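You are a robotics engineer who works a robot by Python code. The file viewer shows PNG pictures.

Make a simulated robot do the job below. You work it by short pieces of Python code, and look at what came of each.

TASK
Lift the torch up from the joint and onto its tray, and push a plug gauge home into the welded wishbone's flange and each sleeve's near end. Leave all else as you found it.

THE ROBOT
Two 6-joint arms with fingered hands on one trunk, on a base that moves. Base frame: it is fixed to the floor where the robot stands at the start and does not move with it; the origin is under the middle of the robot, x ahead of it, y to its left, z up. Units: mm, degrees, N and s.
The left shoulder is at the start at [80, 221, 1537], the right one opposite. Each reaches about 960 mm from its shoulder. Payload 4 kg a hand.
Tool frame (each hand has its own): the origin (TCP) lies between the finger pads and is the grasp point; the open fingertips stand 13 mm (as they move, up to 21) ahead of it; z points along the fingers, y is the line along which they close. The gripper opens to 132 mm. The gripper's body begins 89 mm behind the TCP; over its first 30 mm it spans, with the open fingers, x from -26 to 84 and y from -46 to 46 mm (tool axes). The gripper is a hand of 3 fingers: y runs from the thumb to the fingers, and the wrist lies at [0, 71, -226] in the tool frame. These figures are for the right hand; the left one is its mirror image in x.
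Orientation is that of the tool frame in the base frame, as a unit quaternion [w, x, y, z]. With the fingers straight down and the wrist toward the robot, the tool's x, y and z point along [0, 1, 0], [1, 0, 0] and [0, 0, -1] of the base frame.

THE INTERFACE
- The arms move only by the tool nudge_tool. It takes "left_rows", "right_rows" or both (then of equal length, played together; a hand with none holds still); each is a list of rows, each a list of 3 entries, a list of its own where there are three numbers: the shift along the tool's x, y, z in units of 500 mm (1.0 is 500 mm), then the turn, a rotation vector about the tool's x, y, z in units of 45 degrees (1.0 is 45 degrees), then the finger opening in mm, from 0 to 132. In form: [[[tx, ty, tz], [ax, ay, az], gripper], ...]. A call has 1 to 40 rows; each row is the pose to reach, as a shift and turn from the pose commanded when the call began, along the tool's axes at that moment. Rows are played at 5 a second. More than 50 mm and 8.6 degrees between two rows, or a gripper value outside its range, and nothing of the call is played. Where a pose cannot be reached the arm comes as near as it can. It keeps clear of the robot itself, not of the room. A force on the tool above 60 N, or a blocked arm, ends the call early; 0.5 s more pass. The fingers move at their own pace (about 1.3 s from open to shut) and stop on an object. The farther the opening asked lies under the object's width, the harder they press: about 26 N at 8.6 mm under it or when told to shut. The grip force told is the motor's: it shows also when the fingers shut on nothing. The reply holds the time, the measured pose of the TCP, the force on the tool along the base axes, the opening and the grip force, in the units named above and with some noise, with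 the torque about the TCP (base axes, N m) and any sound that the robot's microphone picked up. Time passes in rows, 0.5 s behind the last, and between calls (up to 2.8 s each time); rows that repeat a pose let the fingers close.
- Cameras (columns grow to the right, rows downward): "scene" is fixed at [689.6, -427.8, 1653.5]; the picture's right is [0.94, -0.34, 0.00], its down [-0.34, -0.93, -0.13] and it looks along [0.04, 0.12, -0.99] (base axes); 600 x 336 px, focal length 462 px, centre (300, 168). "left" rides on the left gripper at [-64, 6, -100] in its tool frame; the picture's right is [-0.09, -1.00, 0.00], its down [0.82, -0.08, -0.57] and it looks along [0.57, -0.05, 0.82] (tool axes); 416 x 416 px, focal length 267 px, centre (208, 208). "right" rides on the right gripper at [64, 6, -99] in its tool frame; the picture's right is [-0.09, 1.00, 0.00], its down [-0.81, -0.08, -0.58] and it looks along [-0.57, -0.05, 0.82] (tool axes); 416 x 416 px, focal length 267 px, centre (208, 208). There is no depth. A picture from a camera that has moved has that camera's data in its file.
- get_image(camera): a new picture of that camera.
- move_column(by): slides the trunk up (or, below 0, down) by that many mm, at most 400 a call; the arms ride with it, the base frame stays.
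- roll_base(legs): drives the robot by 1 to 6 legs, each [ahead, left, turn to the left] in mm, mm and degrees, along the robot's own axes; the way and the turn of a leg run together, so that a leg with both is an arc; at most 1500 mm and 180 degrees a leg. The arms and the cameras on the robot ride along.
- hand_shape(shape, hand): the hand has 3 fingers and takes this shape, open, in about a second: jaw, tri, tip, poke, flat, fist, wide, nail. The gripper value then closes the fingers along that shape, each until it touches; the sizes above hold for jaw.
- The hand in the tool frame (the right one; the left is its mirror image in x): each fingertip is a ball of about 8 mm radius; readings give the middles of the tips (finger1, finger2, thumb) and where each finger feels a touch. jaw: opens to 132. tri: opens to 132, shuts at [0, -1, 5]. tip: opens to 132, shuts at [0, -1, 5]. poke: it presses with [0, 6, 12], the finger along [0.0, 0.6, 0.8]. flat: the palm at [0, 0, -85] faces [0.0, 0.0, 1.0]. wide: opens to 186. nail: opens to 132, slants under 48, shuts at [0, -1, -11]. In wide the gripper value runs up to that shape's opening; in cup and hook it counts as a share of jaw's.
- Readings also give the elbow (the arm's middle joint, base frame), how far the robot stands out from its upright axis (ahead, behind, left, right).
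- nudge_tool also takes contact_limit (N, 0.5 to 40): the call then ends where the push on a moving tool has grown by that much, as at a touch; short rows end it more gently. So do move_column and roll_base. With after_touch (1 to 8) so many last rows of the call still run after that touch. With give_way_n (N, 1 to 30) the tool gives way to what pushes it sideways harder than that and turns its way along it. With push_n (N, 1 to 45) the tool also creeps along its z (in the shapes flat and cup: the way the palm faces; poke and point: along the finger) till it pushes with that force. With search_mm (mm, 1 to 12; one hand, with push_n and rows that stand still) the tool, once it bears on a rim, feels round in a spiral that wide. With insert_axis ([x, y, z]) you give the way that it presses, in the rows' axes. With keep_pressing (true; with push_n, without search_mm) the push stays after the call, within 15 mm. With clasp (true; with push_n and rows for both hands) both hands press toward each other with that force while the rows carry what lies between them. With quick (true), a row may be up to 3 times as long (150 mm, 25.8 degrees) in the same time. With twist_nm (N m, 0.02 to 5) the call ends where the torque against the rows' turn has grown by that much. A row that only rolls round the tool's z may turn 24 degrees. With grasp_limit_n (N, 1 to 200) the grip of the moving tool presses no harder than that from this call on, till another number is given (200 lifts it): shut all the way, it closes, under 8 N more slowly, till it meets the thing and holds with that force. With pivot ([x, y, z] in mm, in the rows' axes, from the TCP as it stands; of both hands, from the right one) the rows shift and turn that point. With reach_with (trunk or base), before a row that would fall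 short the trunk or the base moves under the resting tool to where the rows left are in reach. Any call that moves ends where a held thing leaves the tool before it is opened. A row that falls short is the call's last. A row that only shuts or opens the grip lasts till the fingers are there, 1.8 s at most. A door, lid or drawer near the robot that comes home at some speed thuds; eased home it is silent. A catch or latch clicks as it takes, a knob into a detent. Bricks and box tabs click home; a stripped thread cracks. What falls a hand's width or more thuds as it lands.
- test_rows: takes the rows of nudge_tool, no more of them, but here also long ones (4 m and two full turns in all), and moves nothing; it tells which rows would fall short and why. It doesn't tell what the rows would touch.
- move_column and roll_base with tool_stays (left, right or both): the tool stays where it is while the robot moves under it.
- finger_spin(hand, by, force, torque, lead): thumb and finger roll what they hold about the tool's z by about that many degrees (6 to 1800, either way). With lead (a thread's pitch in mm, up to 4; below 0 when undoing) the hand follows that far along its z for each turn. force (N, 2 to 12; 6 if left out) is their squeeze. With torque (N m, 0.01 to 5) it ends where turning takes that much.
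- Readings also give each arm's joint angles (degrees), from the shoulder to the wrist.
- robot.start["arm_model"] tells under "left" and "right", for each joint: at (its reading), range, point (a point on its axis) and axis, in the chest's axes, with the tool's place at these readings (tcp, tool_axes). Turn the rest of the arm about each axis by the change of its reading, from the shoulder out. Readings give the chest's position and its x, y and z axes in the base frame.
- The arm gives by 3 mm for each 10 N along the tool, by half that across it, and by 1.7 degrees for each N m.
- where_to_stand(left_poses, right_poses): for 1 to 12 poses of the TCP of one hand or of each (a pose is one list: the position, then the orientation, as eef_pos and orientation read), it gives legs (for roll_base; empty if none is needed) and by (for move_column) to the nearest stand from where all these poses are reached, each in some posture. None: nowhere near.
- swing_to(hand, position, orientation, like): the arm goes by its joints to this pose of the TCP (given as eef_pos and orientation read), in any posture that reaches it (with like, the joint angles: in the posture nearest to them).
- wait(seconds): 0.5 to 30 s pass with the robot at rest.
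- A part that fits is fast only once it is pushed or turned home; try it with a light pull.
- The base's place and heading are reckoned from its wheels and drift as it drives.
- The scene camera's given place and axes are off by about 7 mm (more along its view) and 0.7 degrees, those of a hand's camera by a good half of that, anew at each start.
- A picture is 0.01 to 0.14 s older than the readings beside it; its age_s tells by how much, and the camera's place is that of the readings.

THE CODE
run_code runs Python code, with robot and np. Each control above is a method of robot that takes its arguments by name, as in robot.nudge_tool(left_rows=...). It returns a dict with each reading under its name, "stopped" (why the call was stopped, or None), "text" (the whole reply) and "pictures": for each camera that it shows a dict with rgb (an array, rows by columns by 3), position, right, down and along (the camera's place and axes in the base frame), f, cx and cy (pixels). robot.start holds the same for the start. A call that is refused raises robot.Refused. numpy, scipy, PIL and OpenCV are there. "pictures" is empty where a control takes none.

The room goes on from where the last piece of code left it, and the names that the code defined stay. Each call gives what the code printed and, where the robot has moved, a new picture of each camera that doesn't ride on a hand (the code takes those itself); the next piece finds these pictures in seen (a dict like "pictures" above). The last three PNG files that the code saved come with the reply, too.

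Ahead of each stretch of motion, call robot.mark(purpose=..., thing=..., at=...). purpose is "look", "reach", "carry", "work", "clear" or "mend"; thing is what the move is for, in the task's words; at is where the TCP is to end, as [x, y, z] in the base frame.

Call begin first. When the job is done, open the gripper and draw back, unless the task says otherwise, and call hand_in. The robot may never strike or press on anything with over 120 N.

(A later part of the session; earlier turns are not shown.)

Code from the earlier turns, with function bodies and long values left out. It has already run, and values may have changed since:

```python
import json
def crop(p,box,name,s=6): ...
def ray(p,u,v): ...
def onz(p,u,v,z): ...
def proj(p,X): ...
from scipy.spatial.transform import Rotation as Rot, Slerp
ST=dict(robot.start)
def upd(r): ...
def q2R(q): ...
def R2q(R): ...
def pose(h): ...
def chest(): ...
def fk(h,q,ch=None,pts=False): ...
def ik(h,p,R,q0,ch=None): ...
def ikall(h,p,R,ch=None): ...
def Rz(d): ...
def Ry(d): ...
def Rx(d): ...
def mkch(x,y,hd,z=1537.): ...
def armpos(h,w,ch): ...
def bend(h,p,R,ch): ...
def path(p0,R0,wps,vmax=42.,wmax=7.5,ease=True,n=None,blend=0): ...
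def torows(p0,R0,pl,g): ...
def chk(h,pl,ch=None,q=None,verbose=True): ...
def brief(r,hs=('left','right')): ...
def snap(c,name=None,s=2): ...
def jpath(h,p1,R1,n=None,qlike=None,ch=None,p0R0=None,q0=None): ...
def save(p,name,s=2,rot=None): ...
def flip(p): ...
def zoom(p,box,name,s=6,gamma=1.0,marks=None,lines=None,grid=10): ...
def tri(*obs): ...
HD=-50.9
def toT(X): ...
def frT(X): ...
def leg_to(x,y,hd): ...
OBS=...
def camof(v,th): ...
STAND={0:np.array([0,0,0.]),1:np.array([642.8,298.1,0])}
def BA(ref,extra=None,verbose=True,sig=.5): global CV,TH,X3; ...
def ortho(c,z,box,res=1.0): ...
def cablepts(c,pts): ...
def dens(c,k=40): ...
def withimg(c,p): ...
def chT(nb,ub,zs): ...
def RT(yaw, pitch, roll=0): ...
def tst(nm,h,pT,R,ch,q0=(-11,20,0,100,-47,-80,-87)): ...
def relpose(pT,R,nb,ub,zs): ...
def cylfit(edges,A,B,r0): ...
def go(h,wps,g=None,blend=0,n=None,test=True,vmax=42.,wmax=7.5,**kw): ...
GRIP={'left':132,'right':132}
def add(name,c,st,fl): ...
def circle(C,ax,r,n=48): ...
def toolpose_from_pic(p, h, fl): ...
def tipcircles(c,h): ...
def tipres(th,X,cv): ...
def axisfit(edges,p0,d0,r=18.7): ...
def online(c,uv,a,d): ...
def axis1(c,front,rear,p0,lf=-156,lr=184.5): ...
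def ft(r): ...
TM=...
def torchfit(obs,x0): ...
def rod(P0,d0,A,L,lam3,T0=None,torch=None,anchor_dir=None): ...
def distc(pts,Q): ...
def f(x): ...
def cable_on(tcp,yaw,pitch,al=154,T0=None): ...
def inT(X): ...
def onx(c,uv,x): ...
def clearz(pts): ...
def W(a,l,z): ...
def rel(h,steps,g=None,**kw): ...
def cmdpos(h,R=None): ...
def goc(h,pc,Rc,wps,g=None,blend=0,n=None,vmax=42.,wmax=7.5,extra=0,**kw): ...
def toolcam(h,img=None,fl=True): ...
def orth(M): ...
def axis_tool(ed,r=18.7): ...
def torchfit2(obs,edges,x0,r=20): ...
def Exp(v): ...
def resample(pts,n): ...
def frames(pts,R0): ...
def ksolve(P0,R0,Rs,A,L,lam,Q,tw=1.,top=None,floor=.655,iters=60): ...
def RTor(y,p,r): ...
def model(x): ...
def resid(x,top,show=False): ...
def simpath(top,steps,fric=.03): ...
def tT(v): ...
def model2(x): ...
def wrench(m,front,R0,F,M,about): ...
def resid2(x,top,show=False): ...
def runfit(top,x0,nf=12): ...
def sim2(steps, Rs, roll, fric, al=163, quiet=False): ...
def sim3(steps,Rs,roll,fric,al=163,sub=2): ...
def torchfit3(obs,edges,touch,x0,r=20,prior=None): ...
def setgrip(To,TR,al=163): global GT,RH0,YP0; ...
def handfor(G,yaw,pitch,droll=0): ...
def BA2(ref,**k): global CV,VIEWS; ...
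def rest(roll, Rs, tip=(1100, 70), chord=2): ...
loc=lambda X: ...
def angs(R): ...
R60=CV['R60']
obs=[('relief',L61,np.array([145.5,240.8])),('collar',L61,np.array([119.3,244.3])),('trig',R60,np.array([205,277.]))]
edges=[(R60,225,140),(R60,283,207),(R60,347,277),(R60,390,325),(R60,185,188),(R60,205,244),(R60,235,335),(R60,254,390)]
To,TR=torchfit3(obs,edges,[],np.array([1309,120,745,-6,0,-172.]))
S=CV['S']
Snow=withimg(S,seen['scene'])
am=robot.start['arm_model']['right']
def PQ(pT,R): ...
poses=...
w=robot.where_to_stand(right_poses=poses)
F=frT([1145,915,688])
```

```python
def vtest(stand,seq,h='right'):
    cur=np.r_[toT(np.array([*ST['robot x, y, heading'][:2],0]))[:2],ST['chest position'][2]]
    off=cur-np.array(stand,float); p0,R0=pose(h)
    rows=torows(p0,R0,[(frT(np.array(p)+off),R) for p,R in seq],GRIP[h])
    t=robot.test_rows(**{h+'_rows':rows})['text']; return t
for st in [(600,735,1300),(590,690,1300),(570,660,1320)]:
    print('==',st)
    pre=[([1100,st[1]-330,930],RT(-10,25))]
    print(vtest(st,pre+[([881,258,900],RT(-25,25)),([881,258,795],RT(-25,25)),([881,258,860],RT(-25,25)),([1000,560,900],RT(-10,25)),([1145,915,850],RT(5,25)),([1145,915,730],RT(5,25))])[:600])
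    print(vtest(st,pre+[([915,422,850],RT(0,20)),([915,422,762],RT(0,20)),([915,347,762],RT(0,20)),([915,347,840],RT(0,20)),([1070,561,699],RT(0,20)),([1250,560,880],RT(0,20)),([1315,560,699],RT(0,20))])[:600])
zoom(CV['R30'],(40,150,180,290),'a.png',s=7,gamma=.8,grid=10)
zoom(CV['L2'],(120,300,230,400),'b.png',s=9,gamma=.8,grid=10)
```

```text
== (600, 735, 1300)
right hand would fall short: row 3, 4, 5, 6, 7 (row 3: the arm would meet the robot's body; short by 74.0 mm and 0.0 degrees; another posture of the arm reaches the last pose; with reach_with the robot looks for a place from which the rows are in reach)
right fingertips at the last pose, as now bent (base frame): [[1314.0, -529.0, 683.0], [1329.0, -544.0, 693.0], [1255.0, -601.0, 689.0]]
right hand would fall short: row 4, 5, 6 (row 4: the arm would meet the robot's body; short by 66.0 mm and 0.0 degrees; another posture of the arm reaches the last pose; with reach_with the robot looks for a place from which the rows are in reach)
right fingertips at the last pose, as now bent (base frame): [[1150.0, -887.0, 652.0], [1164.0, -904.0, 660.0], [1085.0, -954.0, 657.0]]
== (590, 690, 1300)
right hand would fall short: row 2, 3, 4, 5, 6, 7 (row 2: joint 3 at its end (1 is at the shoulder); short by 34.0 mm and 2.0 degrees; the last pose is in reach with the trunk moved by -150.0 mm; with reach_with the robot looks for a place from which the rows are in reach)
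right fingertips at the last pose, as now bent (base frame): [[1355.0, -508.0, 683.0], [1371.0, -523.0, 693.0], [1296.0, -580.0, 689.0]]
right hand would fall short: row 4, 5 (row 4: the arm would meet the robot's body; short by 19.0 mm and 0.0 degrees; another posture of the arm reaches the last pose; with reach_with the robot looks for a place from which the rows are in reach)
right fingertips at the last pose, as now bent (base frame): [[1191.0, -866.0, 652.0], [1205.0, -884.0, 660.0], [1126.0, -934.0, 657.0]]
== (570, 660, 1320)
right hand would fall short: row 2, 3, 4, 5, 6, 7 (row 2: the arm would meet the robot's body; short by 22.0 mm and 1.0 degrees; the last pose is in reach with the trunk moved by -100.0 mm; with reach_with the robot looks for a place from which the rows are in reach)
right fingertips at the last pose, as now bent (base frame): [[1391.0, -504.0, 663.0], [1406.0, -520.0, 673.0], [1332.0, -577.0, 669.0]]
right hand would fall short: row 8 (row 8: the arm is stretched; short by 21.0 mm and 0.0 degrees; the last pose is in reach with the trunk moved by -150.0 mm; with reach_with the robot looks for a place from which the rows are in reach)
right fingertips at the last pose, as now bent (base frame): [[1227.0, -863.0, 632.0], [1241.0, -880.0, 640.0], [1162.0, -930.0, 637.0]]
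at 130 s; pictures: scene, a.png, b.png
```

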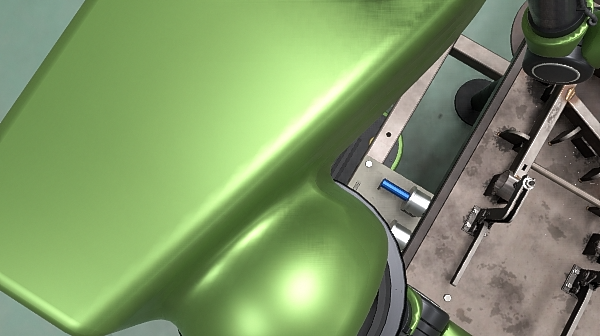

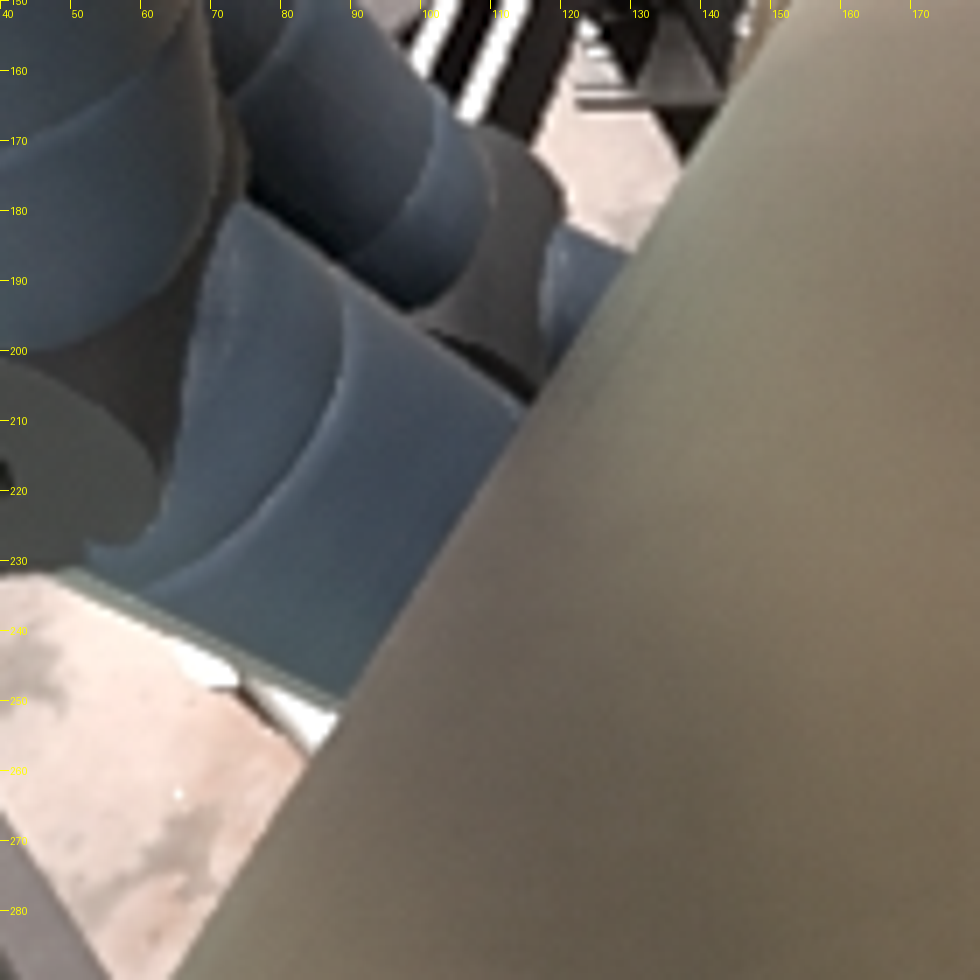

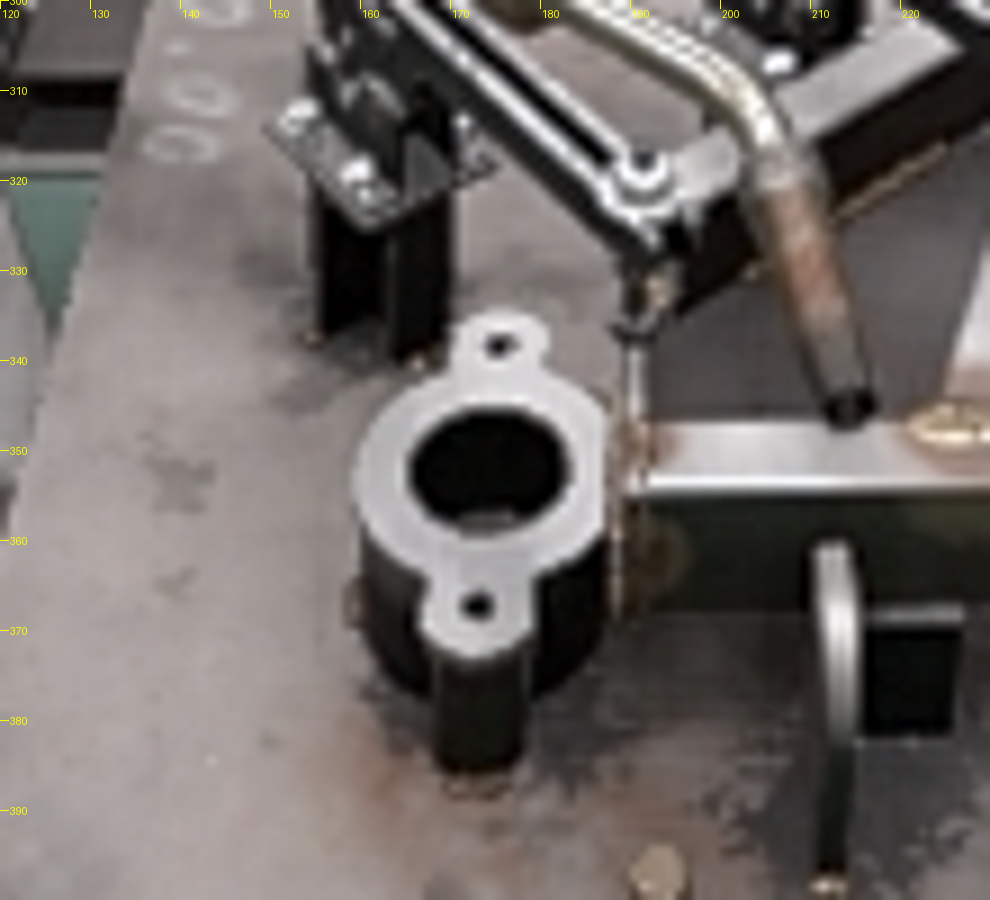

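```python
def short(t): return t.split('\n')[0][:170]
for st in [(540,560,1320),(560,600,1320),(540,600,1300),(520,600,1300)]:
    print('== A',st)
    pre=[([st[0]+520,st[1]-320,900],RT(-10,22))]
    for y in (0,-15,-30):
        print(y,short(vtest(st,pre+[([850,258,900],RT(y,20)),([881,258,795],RT(y,20)),([881,258,860],RT(y,20))])))
for st in [(600,900,1300),(620,950,1300),(600,1000,1320)]:
    print('== B',st)
    pre=[([st[0]+420,st[1]-300,900],RT(-10,22))]
    for y in (0,-15,-30):
        print(y,short(vtest(st,pre+[([1145,915,860],RT(y,20)),([1145,915,720],RT(y,20))])))
for st in [(590,630,1290),(580,640,1290),(600,620,1310),(590,600,1300)]:
    print('== C',st)
    pre=[([st[0]+520,st[1]-320,900],RT(-10,22))]
    print(short(vtest(st,pre+[([915,422,840],RT(0,20)),([915,422,762],RT(0,20)),([915,347,762],RT(0,20)),([915,347,830],RT(0,20)),([1070,561,699],RT(0,20)),([1250,560,860],RT(0,20)),([1320,560,699],RT(0,20))])))
```

```text
== A (540, 560, 1320)
0 right hand would fall short: row 2 (row 2: joint 3 at its end (1 is at the shoulder); short by 35.0 mm and 2.0 degrees; another posture of the arm reaches the last pose; 
-15 right hand would fall short: row 2 (row 2: joint 3 at its end (1 is at the shoulder); short by 16.0 mm and 0.0 degrees; another posture of the arm reaches the last pose; 
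-30 right hand would fall short: row 2, 3, 4 (row 2: joint 5 at its end (1 is at the shoulder); short by 64.0 mm and 6.0 degrees; the last pose is in reach with the trunk mov
== A (560, 600, 1320)
0 right hand would fall short: row 2, 3, 4 (row 2: joint 3 at its end (1 is at the shoulder); short by 50.0 mm and 2.0 degrees; the last pose is in reach with the trunk mov
-15 right hand would fall short: row 2 (row 2: joint 3 at its end (1 is at the shoulder); short by 35.0 mm and 1.0 degrees; another posture of the arm reaches the last pose; 
-30 right hand would fall short: row 2 (row 2: joint 3 at its end (1 is at the shoulder); short by 11.0 mm and 1.0 degrees; another posture of the arm reaches the last pose; 
== A (540, 600, 1300)
0 right hand would fall short: row 2, 3, 4 (row 2: joint 3 at its end (1 is at the shoulder); short by 51.0 mm and 2.0 degrees; the last pose is in reach with the trunk mov
-15 right hand would fall short: row 2 (row 2: joint 3 at its end (1 is at the shoulder); short by 36.0 mm and 1.0 degrees; another posture of the arm reaches the last pose; 
-30 right hand would fall short: row 2 (row 2: joint 3, 5 at its end (1 is at the shoulder); short by 21.0 mm and 2.0 degrees; another posture of the arm reaches the last pos
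== A (520, 600, 1300)
0 right hand would fall short: row 2, 3 (row 2: joint 3 at its end (1 is at the shoulder); short by 31.0 mm and 2.0 degrees; another posture of the arm reaches the last pos
-15 right hand would fall short: row 2 (row 2: joint 3 at its end (1 is at the shoulder); short by 13.0 mm and 0.0 degrees; another posture of the arm reaches the last pose; 
-30 right hand would fall short: row 2 (row 2: joint 5 at its end (1 is at the shoulder); short by 35.0 mm and 4.0 degrees; another posture of the arm reaches the last pose; 
== B (600, 900, 1300)
0 right hand would fall short: row 2, 3 (row 2: joint 5 at its end (1 is at the shoulder); short by 241.0 mm and 7.0 degrees; another posture of the arm reaches the last po
-15 right hand would fall short: row 2, 3 (row 2: joint 5 at its end (1 is at the shoulder); short by 275.0 mm and 5.0 degrees; another posture of the arm reaches the last po
-30 right hand would fall short: row 2, 3 (row 2: joint 5 at its end (1 is at the shoulder); short by 291.0 mm and 17.0 degrees; the last pose is in reach with the trunk move
== B (620, 950, 1300)
0 right hand would fall short: row 2 (row 2: joint 5 at its end (1 is at the shoulder); short by 168.0 mm and 6.0 degrees; another posture of the arm reaches the last pose;
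-15 right hand would fall short: row 2, 3 (row 2: joint 5 at its end (1 is at the shoulder); short by 221.0 mm and 5.0 degrees; another posture of the arm reaches the last po
-30 right hand would fall short: row 2, 3 (row 2: joint 5 at its end (1 is at the shoulder); short by 239.0 mm and 17.0 degrees; the last pose is in reach with the trunk move
== B (600, 1000, 1320)
0 every row is in reach
-15 right hand would fall short: row 2, 3 (row 2: joint 5 at its end (1 is at the shoulder); short by 146.0 mm and 4.0 degrees; another posture of the arm reaches the last po
-30 right hand would fall short: row 2, 3 (row 2: joint 5 at its end (1 is at the shoulder); short by 184.0 mm and 15.0 degrees; another posture of the arm reaches the last p
== C (590, 630, 1290)
every row is in reach
== C (580, 640, 1290)
right hand would fall short: row 8 (row 8: the arm is stretched; short by 3.0 mm and 0.0 degrees; the last pose is in reach with the trunk moved by -150.0 mm; with reach_
== C (600, 620, 1310)
right hand would fall short: row 8 (row 8: the arm is stretched; short by 4.0 mm and 0.0 degrees; the last pose is in reach with the trunk moved by -150.0 mm; with reach_
== C (590, 600, 1300)
right hand would fall short: row 8 (row 8: the arm is stretched; short by 16.0 mm and 0.0 degrees; the last pose is in reach with the trunk moved by -150.0 mm; with reach
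at 130 s; pictures: scene
```

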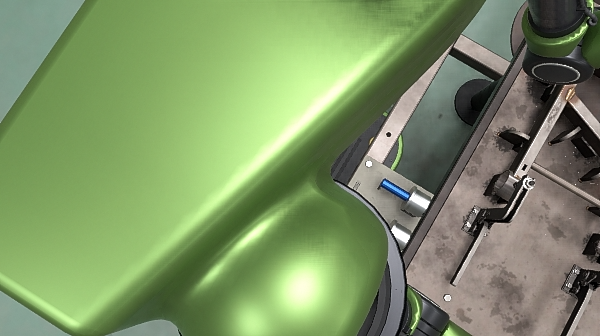

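```python
for nb,ub,zs in [(490,540,1350),(480,560,1340),(500,520,1360)]:
    ch=chT(nb,ub,zs); print('--- A',nb,ub,zs)
    for P in ([860,258,900],[881,258,795],[881,258,870]): tst(str(P),'right',P,RT(-5,25),ch)
for nb,ub,zs in [(580,980,1350),(600,950,1350),(560,1000,1340)]:
    ch=chT(nb,ub,zs); print('--- B',nb,ub,zs)
    for P in ([1100,915,870],[1145,915,810],[1145,915,725]): tst(str(P),'right',P,RT(0,25),ch)
fp=lambda nb,ub:[frT([nb+a,ub+b,0]) for a,b in [(290,265),(290,-265),(-290,-265),(-290,265),(290,265)]]
zoom(CV['L0'],(0,0,416,416),'a.png',s=2.6,gamma=.8,grid=20,lines=[fp(580,980)[:2]])
zoom(CV['S'],(0,0,600,336),'b.png',s=2.2,gamma=.8,grid=20,lines=[fp(580,980)])
zoom(CV['R1'],(0,0,416,416),'c.png',s=2.6,gamma=.8,grid=20,lines=[fp(580,980)[:2]])
```

```text
--- A 490 540 1350
[860, 258, 900] [ -5. -25.   0. 140. -44. -96. -83.] err 0 elbow [446. 309. 995.]
[881, 258, 795] [ -4. -25.   0. 122. -44. -83. -71.] err 0 elbow [449. 311. 994.]
[881, 258, 870] [ -4. -23.   0. 133. -43. -92. -81.] err 0 elbow [459. 311. 990.]
--- A 480 560 1340
[860, 258, 900] [  1. -23.   0. 140. -42. -94. -89.] err 0 elbow [450. 342. 980.]
[881, 258, 795] [  1. -23.   0. 122. -42. -81. -77.] err 0 elbow [449. 341. 981.]
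[881, 258, 870] [  1. -21.   0. 134. -42. -91. -86.] err 0 elbow [462. 341. 977.]
--- A 500 520 1360
[860, 258, 900] [-11. -27.   0. 139. -45. -98. -77.] err 0 elbow [ 447.  274. 1009.]
[881, 258, 795] [-10. -26.   0. 121. -45. -85. -66.] err 0 elbow [ 453.  277. 1006.]
[881, 258, 870] [-10. -25.   0. 133. -45. -94. -75.] err 0 elbow [ 460.  279. 1004.]
--- B 580 980 1350
[1100, 915, 870] [ -33.    6.    0.  105.  -49. -110.  -66.] err 0 elbow [728. 803. 982.]
[1145, 915, 810] [ -30.   11.    0.   90.  -47. -100.  -59.] err 0 elbow [753. 813. 989.]
[1145, 915, 725] [-30.  11.   0.  75. -46. -90. -49.] err 0 elbow [757. 816. 991.]
--- B 600 950 1350
[1100, 915, 870] [ -38.    7.    0.  105.  -50. -113.  -63.] err 0 elbow [745. 780. 983.]
[1145, 915, 810] [ -35.   10.    0.   90.  -47. -103.  -56.] err 0 elbow [768. 790. 989.]
[1145, 915, 725] [-35.  11.   0.  75. -45. -93. -46.] err 0 elbow [772. 793. 990.]
--- B 560 1000 1340
[1100, 915, 870] [ -30.    8.    0.  105.  -49. -108.  -69.] err 0 elbow [718. 823. 974.]
[1145, 915, 810] [-27.  12.   0.  90. -46. -98. -63.] err 0 elbow [744. 832. 982.]
[1145, 915, 725] [-27.  12.   0.  75. -46. -88. -52.] err 0 elbow [746. 833. 983.]
at 130 s; pictures: a.png, b.png, c.png
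```

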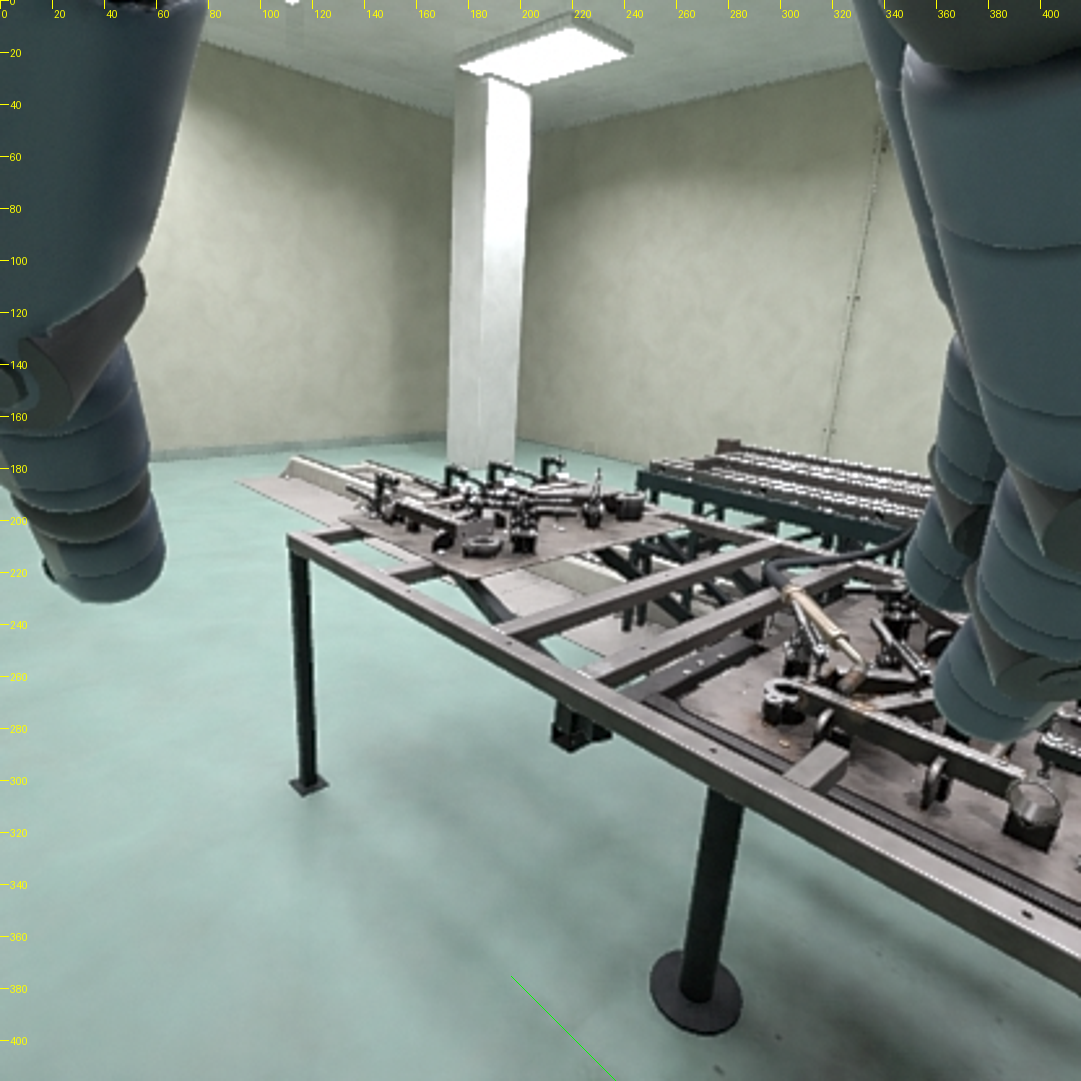

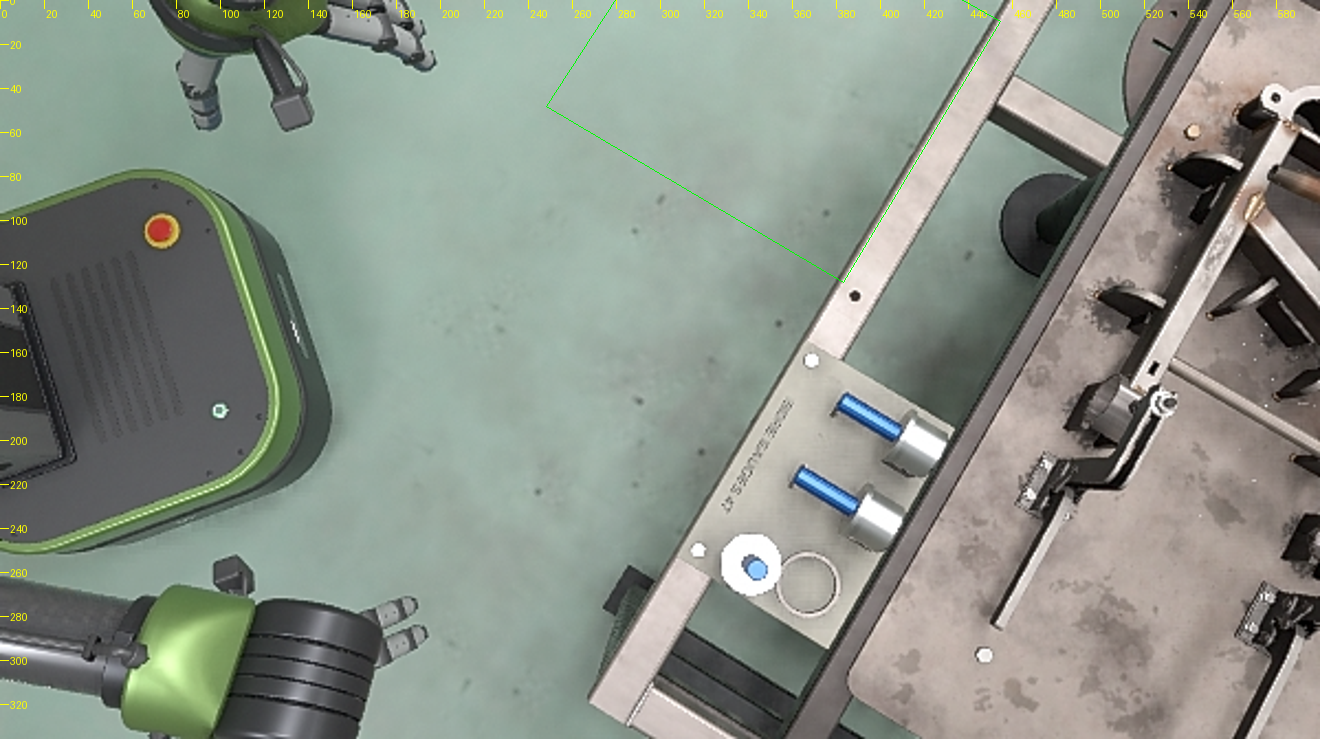

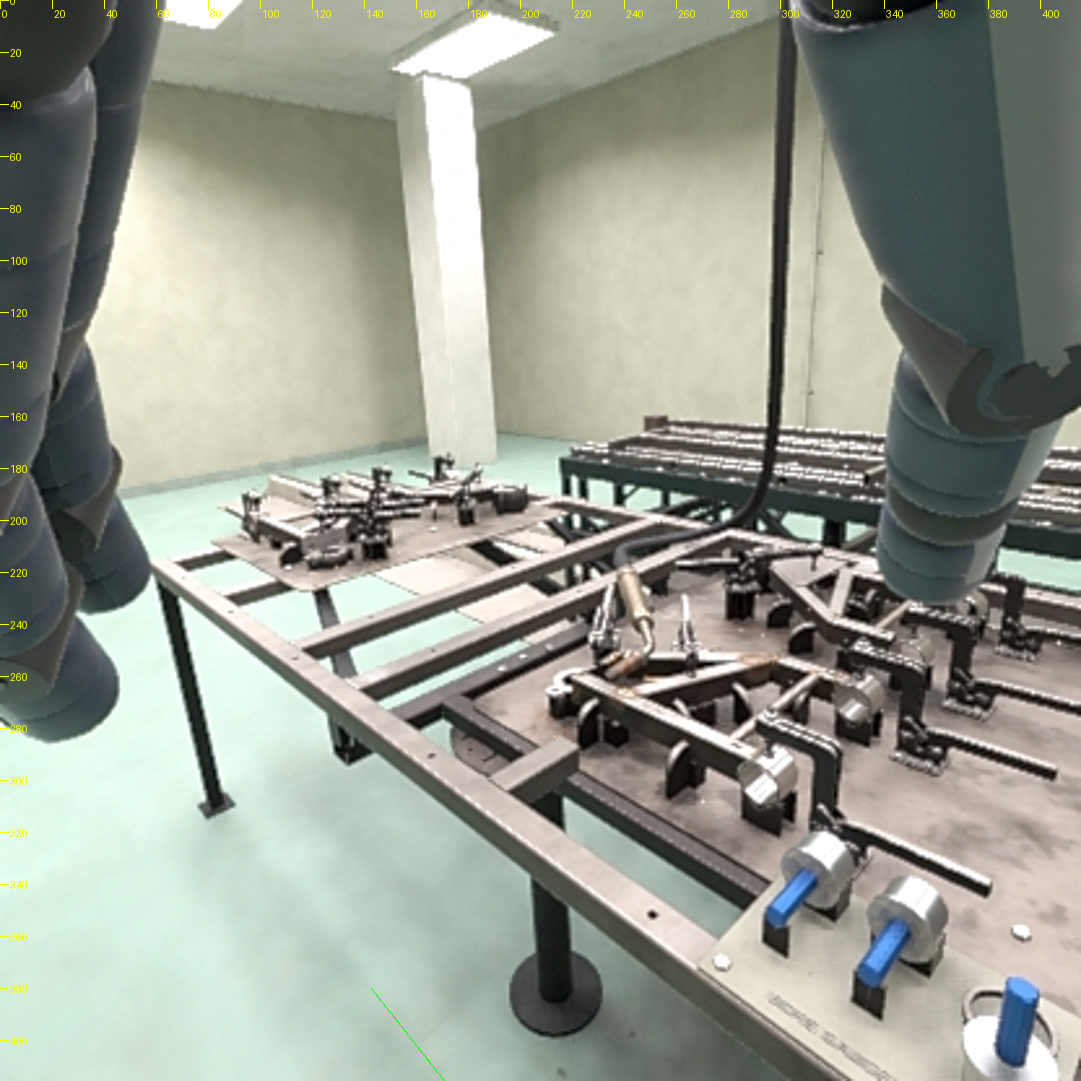

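```python
P3=frT([1090,160,822])
robot.mark(purpose='clear',thing='torch',at=P3.tolist())
r=go('right',[(frT([1401,126,758]),RT(-15,22,5)),(frT([1385,126,825]),RT(-13,22,3)),(P3,RT(-5,24,0))],g=76,blend=25,vmax=36)
if r:
    add('R62','right',4,True); add('L63','left',4,False)
    zoom(CV['R62'],(0,0,416,416),'a.png',s=2.4,gamma=.8,grid=20)
    zoom(CV['L63'],(30,190,230,320),'b.png',s=6.4,gamma=.7,grid=10)
```

```text
t 133.5 stopped: None
right [810.6, -745.2, 821.1] [0.183, 0.459, 0.864, -0.097] F [0.0, 0.4, -0.2] T [-0.03, 0.03, 0.0] w 75.9 0.0 q [0.7, -22.6, 0.0, 140.3, -41.9, -95.5, -89.4]
base [804.3, -259.2, -51.0] chest [805.8, -263.7, 1263.6]
  > right joints allow a turn about the tool's z of: [30.0, -50.0]
TCP in table frame [1089.5  159.1  821.1] tips [[12.1, 46.1, 4.6], [-12.0, 45.3, 4.6], [-0.4, -46.6, 3.7]]
pic 62 right [ 759.4 -659.9  885.2] [ 0.434 -0.736 -0.519]
pic 63 left [1396.  -419.2 1192. ] [-0.047 -0.892 -0.449]
at 133 s; pictures: scene, a.png, b.png
```

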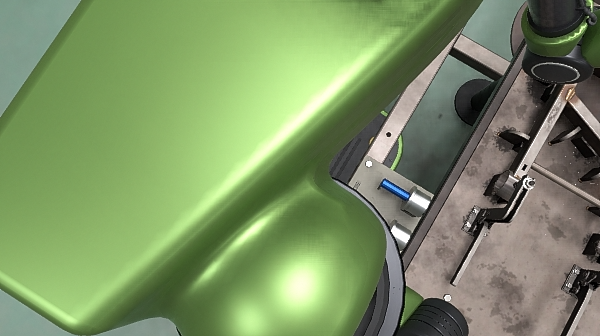

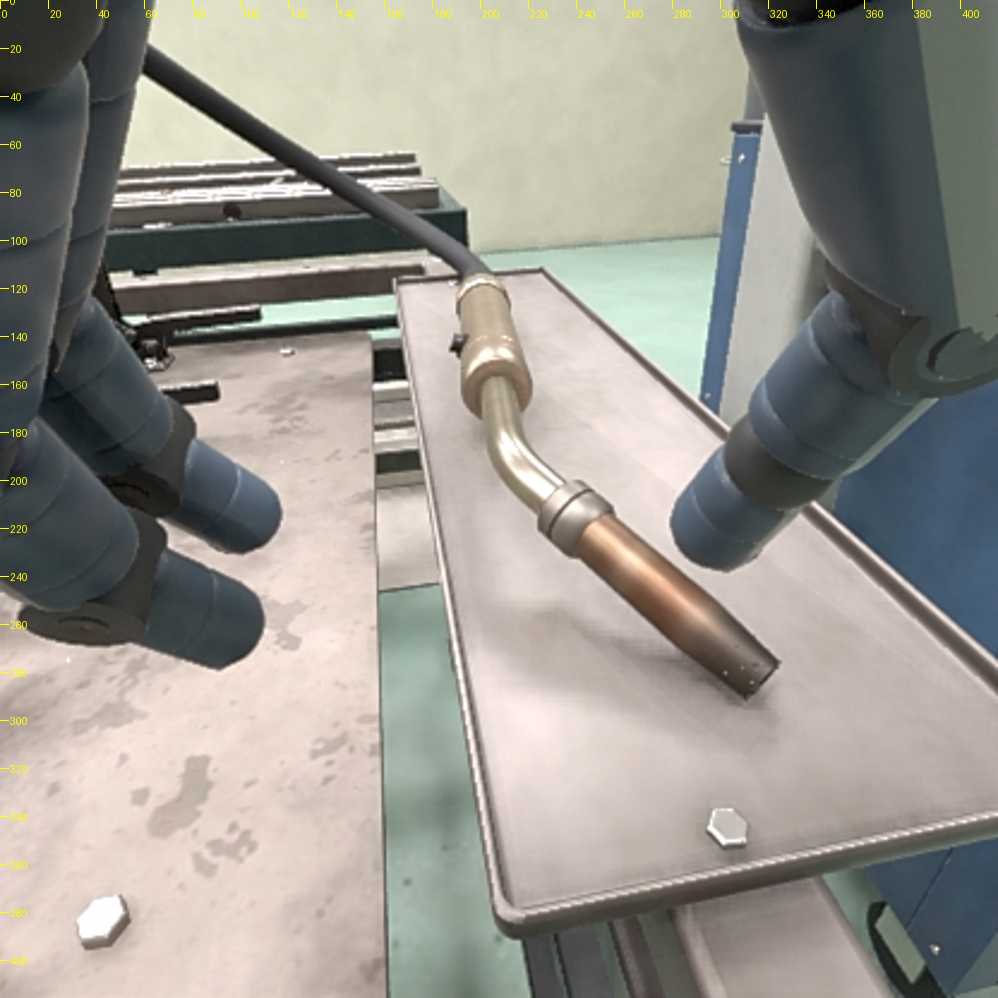

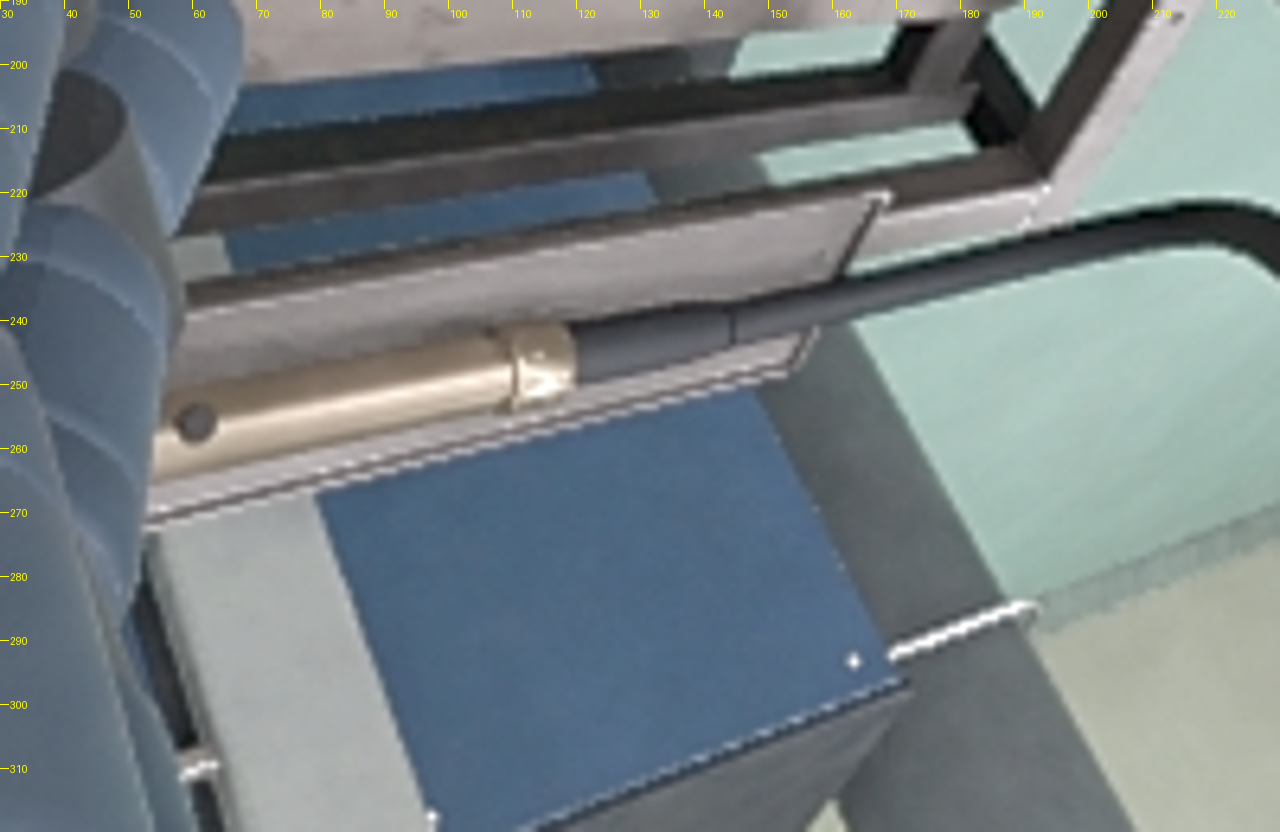

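```python
tg=frT([485,560,0])
robot.mark(purpose='reach',thing='plug gauge',at=frT([867,258,906]).tolist())
r=upd(robot.move_column(by=85)); brief(r,('right',))
leg=leg_to(tg[0],tg[1],HD); print(leg)
r=upd(robot.roll_base(legs=[leg])); brief(r); print(toT(pose('right')[0]).round(1),toT(np.array([*ST['robot x, y, heading'][:2],0])).round(1))
print(TH)
```

```text
t 135.1 stopped: None
right [810.8, -746.5, 905.9] [0.183, 0.459, 0.864, -0.097] F [-0.3, 0.4, 0.4] T [-0.01, 0.03, 0.0] w 75.9 0.0 q [0.8, -22.6, 0.0, 140.1, -41.8, -95.4, -89.3]
base [804.3, -259.2, -51.0] chest [805.7, -264.2, 1348.7]
[-223.49037693589682, 99.10206229955558, 0.10000000000000142]
t 137.7 stopped: None
left [1327.5, -287.1, 1218.7] [0.003, -0.454, 0.83, -0.324] F [-0.4, 0.6, 0.7] T [-0.01, -0.01, 0.0] w 131.9 0.1 q [12.8, 27.0, 0.0, 141.3, 4.3, -93.0, -163.4]
right [742.7, -507.5, 905.9] [0.183, 0.46, 0.864, -0.096] F [-0.3, -0.2, 0.5] T [0.01, -0.01, -0.01] w 75.9 0.1 q [0.8, -22.6, 0.0, 140.1, -41.8, -95.4, -89.4]
base [737.4, -23.2, -50.7] chest [739.5, -25.4, 1349.2]
[862.2 256.3 905.9] [483.1 557.6   0. ]
{'scene': array([-1.432, 10.288, -1.996, -1.104,  0.2  ,  0.314]), 'left': array([-1.12 ,  0.183,  2.376, -0.292,  0.081,  0.086]), 'right': array([-4.904,  2.883, -0.463,  0.204, -0.072,  0.183]), 'st0': array([12.91 , -2.074,  0.647]), 'st1': array([ 4.809, -2.625, -0.249]), 'st2': array([-1.634, -3.572, -0.016]), 'st3': array([ 0.042, -2.916, -0.   ]), 'L0': array([-0.011,  0.02 , -0.002, -0.024, -0.072,  0.028]), 'R1': array([ 0.082,  0.068,  0.132, -0.013, -0.05 ,  0.026]), 'L2': array([ 0.059, -0.102, -0.071,  0.016, -0.008,  0.074]), 'R3': array([-0.051,  0.098, -0.098,  0.057,  0.052, -0.03 ]), 'L4': array([-0.045,  0.064,  0.026,  0.025,  0.002, -0.075]), 'R5': array([ 0.053,  0.1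  , -0.009,  0.047, -0.025,  0.034]), 'L6': array([ 0.07 , -0.048,  0.048, -0.062, -0.048,  0.036]), 'R7': array([ 0.275, -0.21 , -0.009, -0.002, -0.003, -0.038]), 'R9': array([-0.214,  0.002,  0.013,  0.003,  0.024,  0.035]), 'R22': array([-0.172, -0.134,  0.041, -0.027,  0.052, -0.026]), 'R36': array([-0.014, -0.006, -0.007, -0.   ,  0.012, -0.009]), 'L37': array([-0.024, -0.02 ,  0.025, -0.027,  0.018, -0.002]), 'R38': array([ 0.034,  0.04 ,  0.045,  0.013, -0.018,  0.006]), 'L39': array([-0.015,  0.059, -0.07 ,  0.083,  0.002, -0.006]), 'R40': array([ 0.037, -0.052,  0.083, -0.013, -0.036, -0.016]), 'L41': array([-0.019, -0.026,  0.005,  0.025, -0.02 , -0.014]), 'L45': array([-0.028,  0.019, -0.001,  0.021,  0.027, -0.005])}
at 138 s; pictures: scene
```

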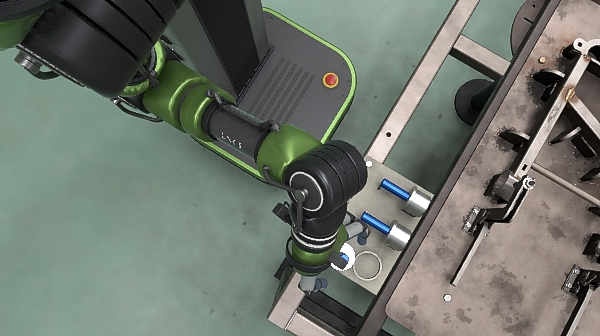

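```python
STAND[5]=np.array([*ST['robot x, y, heading'][:2],0.])
add('R64','right',5,True); add('L65','left',5,False)
Snow=withimg(CV['S'],seen['scene'])
zoom(CV['R64'],(0,0,416,416),'a.png',s=2.6,gamma=.9,grid=20,marks=[frT(x) for x in ([881,258,820],[881,258,727],[877,422,762],[877,347,762])])
zoom(CV['L65'],(0,0,416,416),'b.png',s=2.6,gamma=.8,grid=20)
zoom(Snow,(280,200,420,320),'c.png',s=8,gamma=.9,grid=10,marks=[pose('right')[0]+pose('right')[1]@np.array(t) for t in ST['right_fingertips']])
print({k:list(v.keys()) for k,v in OBS.items()})
```

```text
pic 64 right [ 691.4 -421.   969.8] [ 0.431 -0.738 -0.519]
pic 65 left [1328.2 -183.2 1276.2] [-0.05  -0.892 -0.449]
{'railhole': ['S', 'R1', 'L0'], 'railhole2': ['R1', 'L0'], 'bolt1': ['S', 'R1'], 'boltA': ['S', 'R1', 'R3', 'L2'], 'boltB': ['S', 'L0', 'L2', 'R3'], 'fh_near': ['S', 'R1', 'L0', 'L2', 'R3'], 'fh_far': ['L2', 'R3'], 'slot': ['S', 'R1', 'L2', 'R3'], 'nozzletip': ['S', 'R1', 'L0', 'L2', 'R3'], 'sl1': ['R1', 'L0', 'L2', 'R3'], 'sl2': ['R1', 'L2', 'R3'], 'handle_back': ['R1', 'L0', 'L2'], 'handle_front': ['R1', 'L0', 'L2', 'R3', 'L4', 'L6'], 'bend': ['R1', 'L0', 'L2', 'R3'], 'cable1': ['R1', 'L0', 'L2'], 'gaugeUp': ['S', 'R1', 'R3'], 'g1end': ['S', 'R1'], 'g2end': ['S', 'R1'], 'clampTop': ['S', 'R1', 'L2', 'R3'], 'tack1': ['S', 'L2', 'R3', 'R1', 'L0'], 'tack2': ['S', 'L2', 'R3', 'R1'], 'lever1': ['S', 'R1', 'L2', 'R3'], 'lever2': ['R1', 'L2', 'R3', 'L41', 'L37', 'R38'], 'cbolt': ['S', 'L2', 'R3'], 'levL': ['L2', 'R3', 'R1', 'L4', 'L6', 'R7', 'R9'], 'levM': ['L2', 'R3', 'R1', 'L0', 'L4', 'R22'], 'spinM': ['L2', 'R3', 'R22'], 'gplate': ['S', 'L2', 'R3'], 'gplate2': ['S', 'R3'], 'hole_r1': ['L2', 'L6', 'R7', 'R22'], 'hole_r2': ['L2', 'R5', 'R7'], 'screw': ['L4', 'L6', 'R7', 'R9'], 'dot1': ['L4', 'L6'], 'spat2':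 ['L4'], 'relief': ['L4', 'L6', 'R5', 'R7'], 'trigger': ['L4', 'R3'], 'levF': ['L4', 'L6', 'R7', 'L2', 'R3'], 'boltC': ['L4', 'L2'], 'hole_r3': ['R9', 'R7', 'L6'], 'lever3': ['L41', 'L37', 'R3', 'L2', 'R40', 'L45'], 'boltD': ['L41', 'L37', 'R3', 'L2', 'R36', 'L45'], 'trayFL': ['L39', 'R3', 'L45'], 'trayFR': ['L39', 'R3', 'L45'], 'trayBolt': ['L39', 'R3', 'L45'], 'clamp2Top': ['L41', 'L37', 'L2', 'R3', 'L45'], 'slot2': ['L39', 'L37', 'R22', 'L2'], 'clamp3Top': ['L45', 'L41', 'L37'], 'clamp4Top': ['L45', 'L41']}
at 138 s; pictures: a.png, b.png, c.png
```

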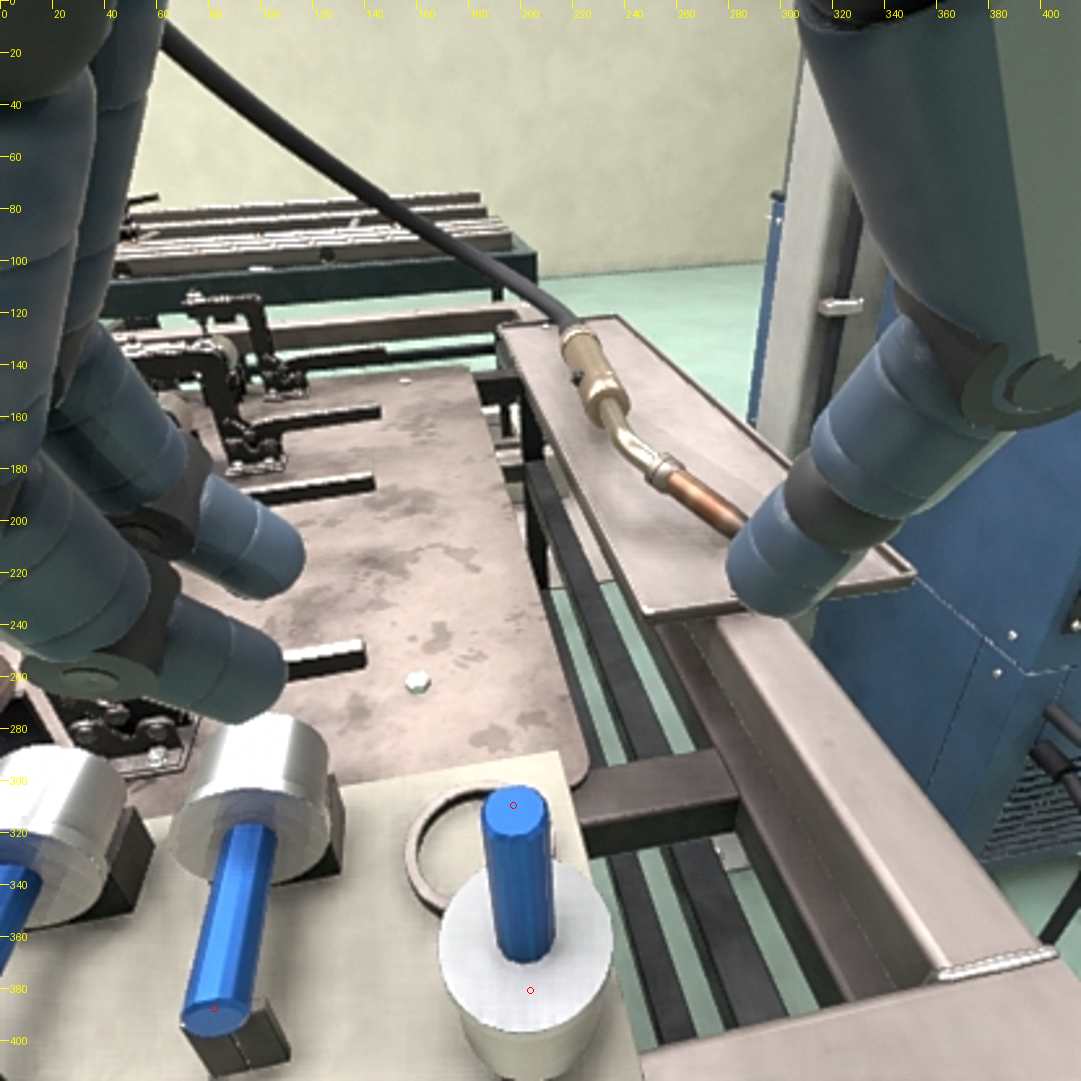

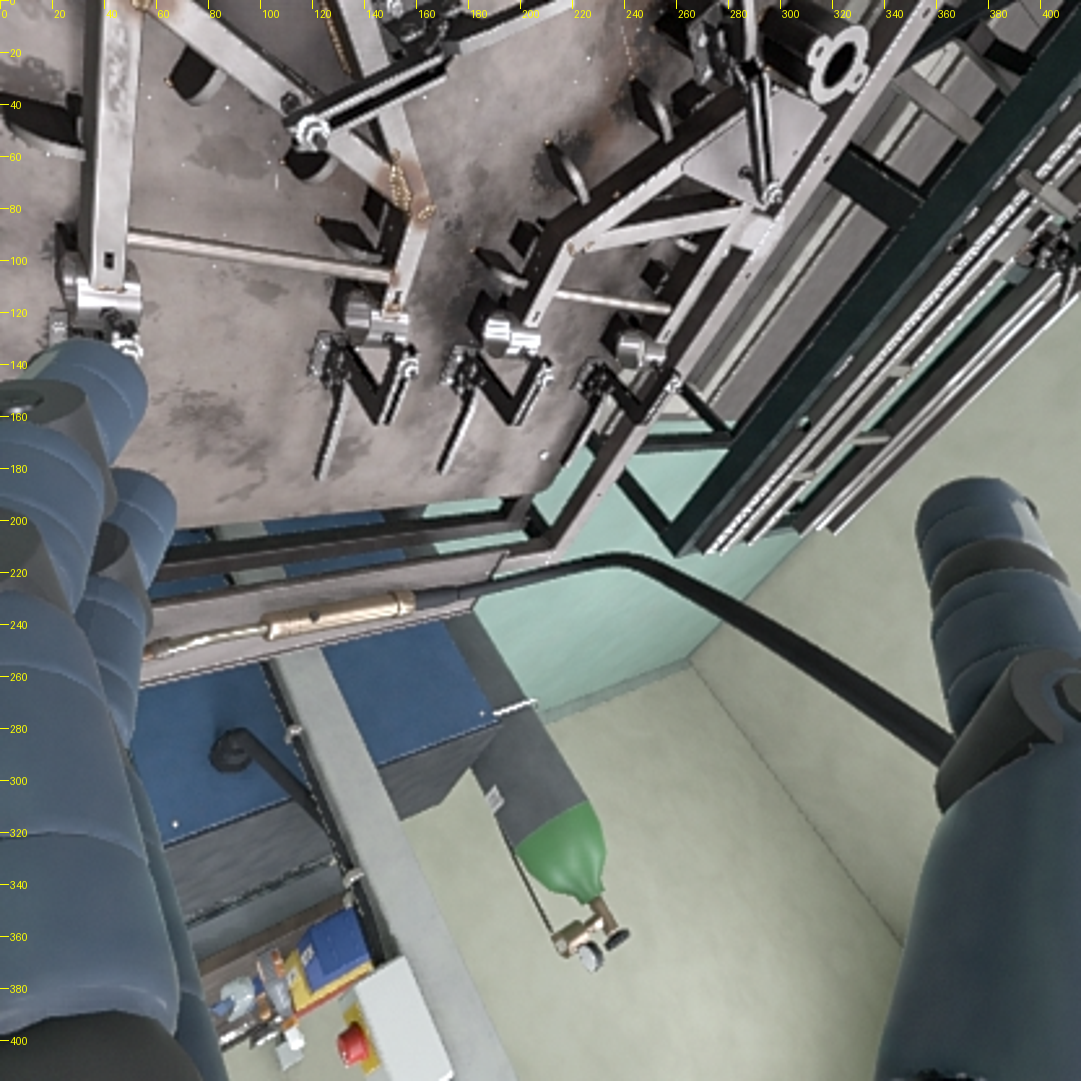

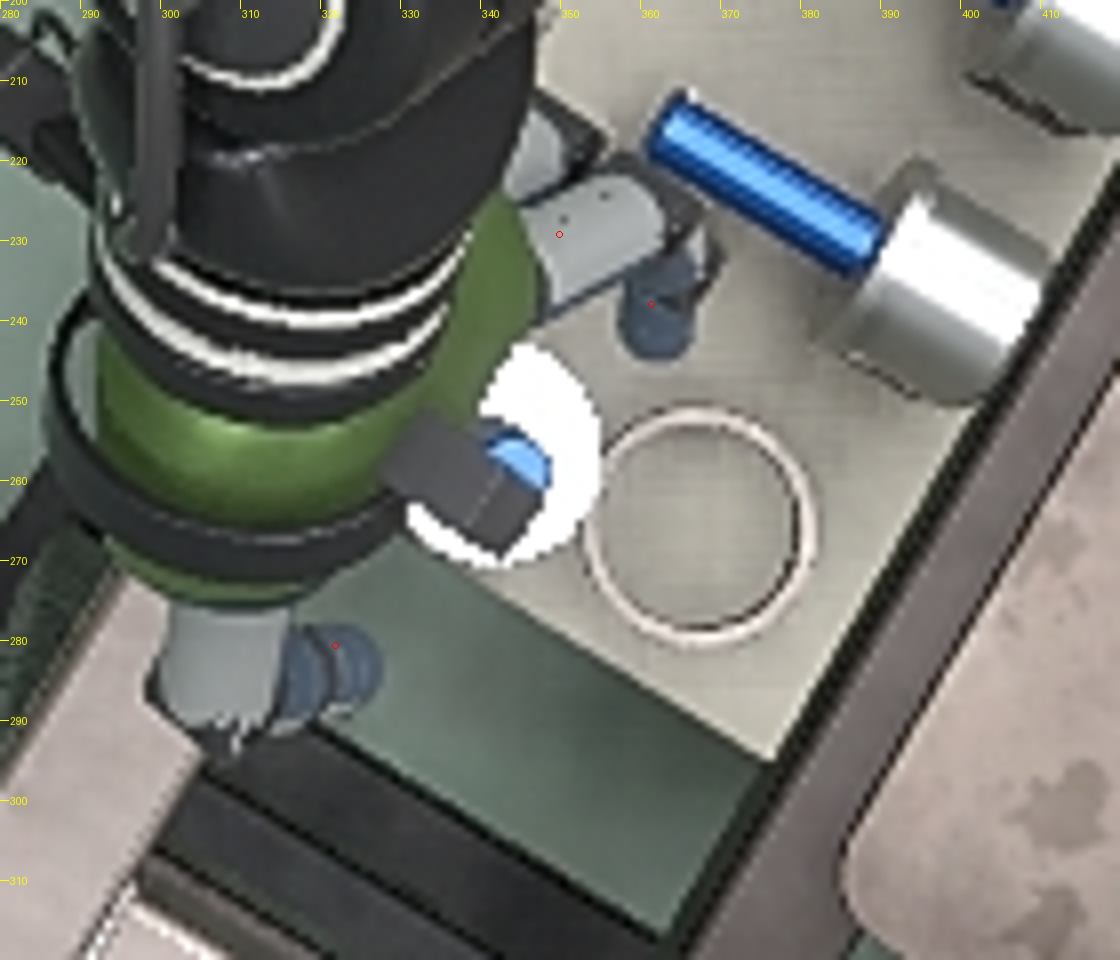

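```python
R64=CV['R64']
zoom(R64,(140,280,260,416),'a.png',s=8,gamma=1.3,grid=5)
zoom(R64,(0,265,140,416),'b.png',s=7,gamma=1.1,grid=5)
zoom(CV['R3'],(0,0,416,416),'c.png',s=2.6,gamma=1,grid=20)
print(OBS['gaugeUp'],OBS['g1end'],OBS['g2end'],OBS['boltA'],OBS['trayFL'],OBS['trayFR'],OBS['lever1'],OBS['gplate'],OBS['gplate2'],OBS['boltD'])
for k in ['gaugeUp','g2end','boltA','boltD','trayFL','trayFR','lever1','lever2','lever3','gplate','gplate2','cbolt']: print(k,toT(X3[k]).round(1),proj(R64,X3[k]).round(1),proj(CV['L65'],X3[k]).round(1))
```

```text
{'S': (344.2, 259), 'R1': (393.5, 380.5), 'R3': (353.5, 409)} {'S': (382.8, 182), 'R1': (298.8, 353)} {'S': (363, 215.3), 'R1': (335, 375.5)} {'S': (447.5, 297.8), 'R1': (393, 358.7), 'R3': (273.4, 361.7), 'L2': (400, 363.2)} {'L39': (176.5, 204), 'R3': (266, 236), 'L45': (160, 205.5)} {'L39': (161.5, 231.5), 'R3': (301, 233.3), 'L45': (147.5, 235)} {'S': (454, 285.5), 'R1': (380.7, 340), 'L2': (402.7, 354), 'R3': (265.3, 352.8)} {'S': (433.8, 194.6), 'L2': (395, 396), 'R3': (215, 403)} {'S': (376.5, 295), 'R3': (333, 391)} {'L41': (192, 161), 'L37': (168.8, 129.3), 'R3': (233.8, 249.5), 'L2': (301, 254.5), 'R36': (355.3, 272), 'L45': (177, 161)}
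gaugeUp [883.9 255.9 818.9] [199.9 307. ] [-86.  266.4]
g2end [879.6 343.7 760.7] [ 88.5 383.9] [-100.9  216.6]
boltA [1136.8  296.9  641.2] [161.7 260.9] [ 40.  183.1]
boltD [1788.9  296.6  643.8] [156.4 146.4] [209.8 175.1]
trayFL [1729.2  155.5  727.8] [193.1 125. ] [196.  211.8]
trayFR [1725.4   -8.9  732.7] [237.9 120.1] [182.1 235.1]
lever1 [1115.2  324.2  696.3] [140.8 247.1] [ 36.  190.5]
lever2 [1361.   323.6  694.8] [144.7 182.8] [124.3 184.6]
lever3 [1542.8  320.9  693.9] [147.  156.8] [170.7 181.9]
gplate [984.7 457.7 724. ] [  7.9 320.8] [-35.7 157.2]
gplate2 [985.2 226.4 723.5] [215.6 285.9] [-24.3 230.1]
cbolt [1096.8  454.   649.7] [ 62.5 288.9] [ 24.7 138.4]
at 138 s; pictures: a.png, b.png, c.png
```

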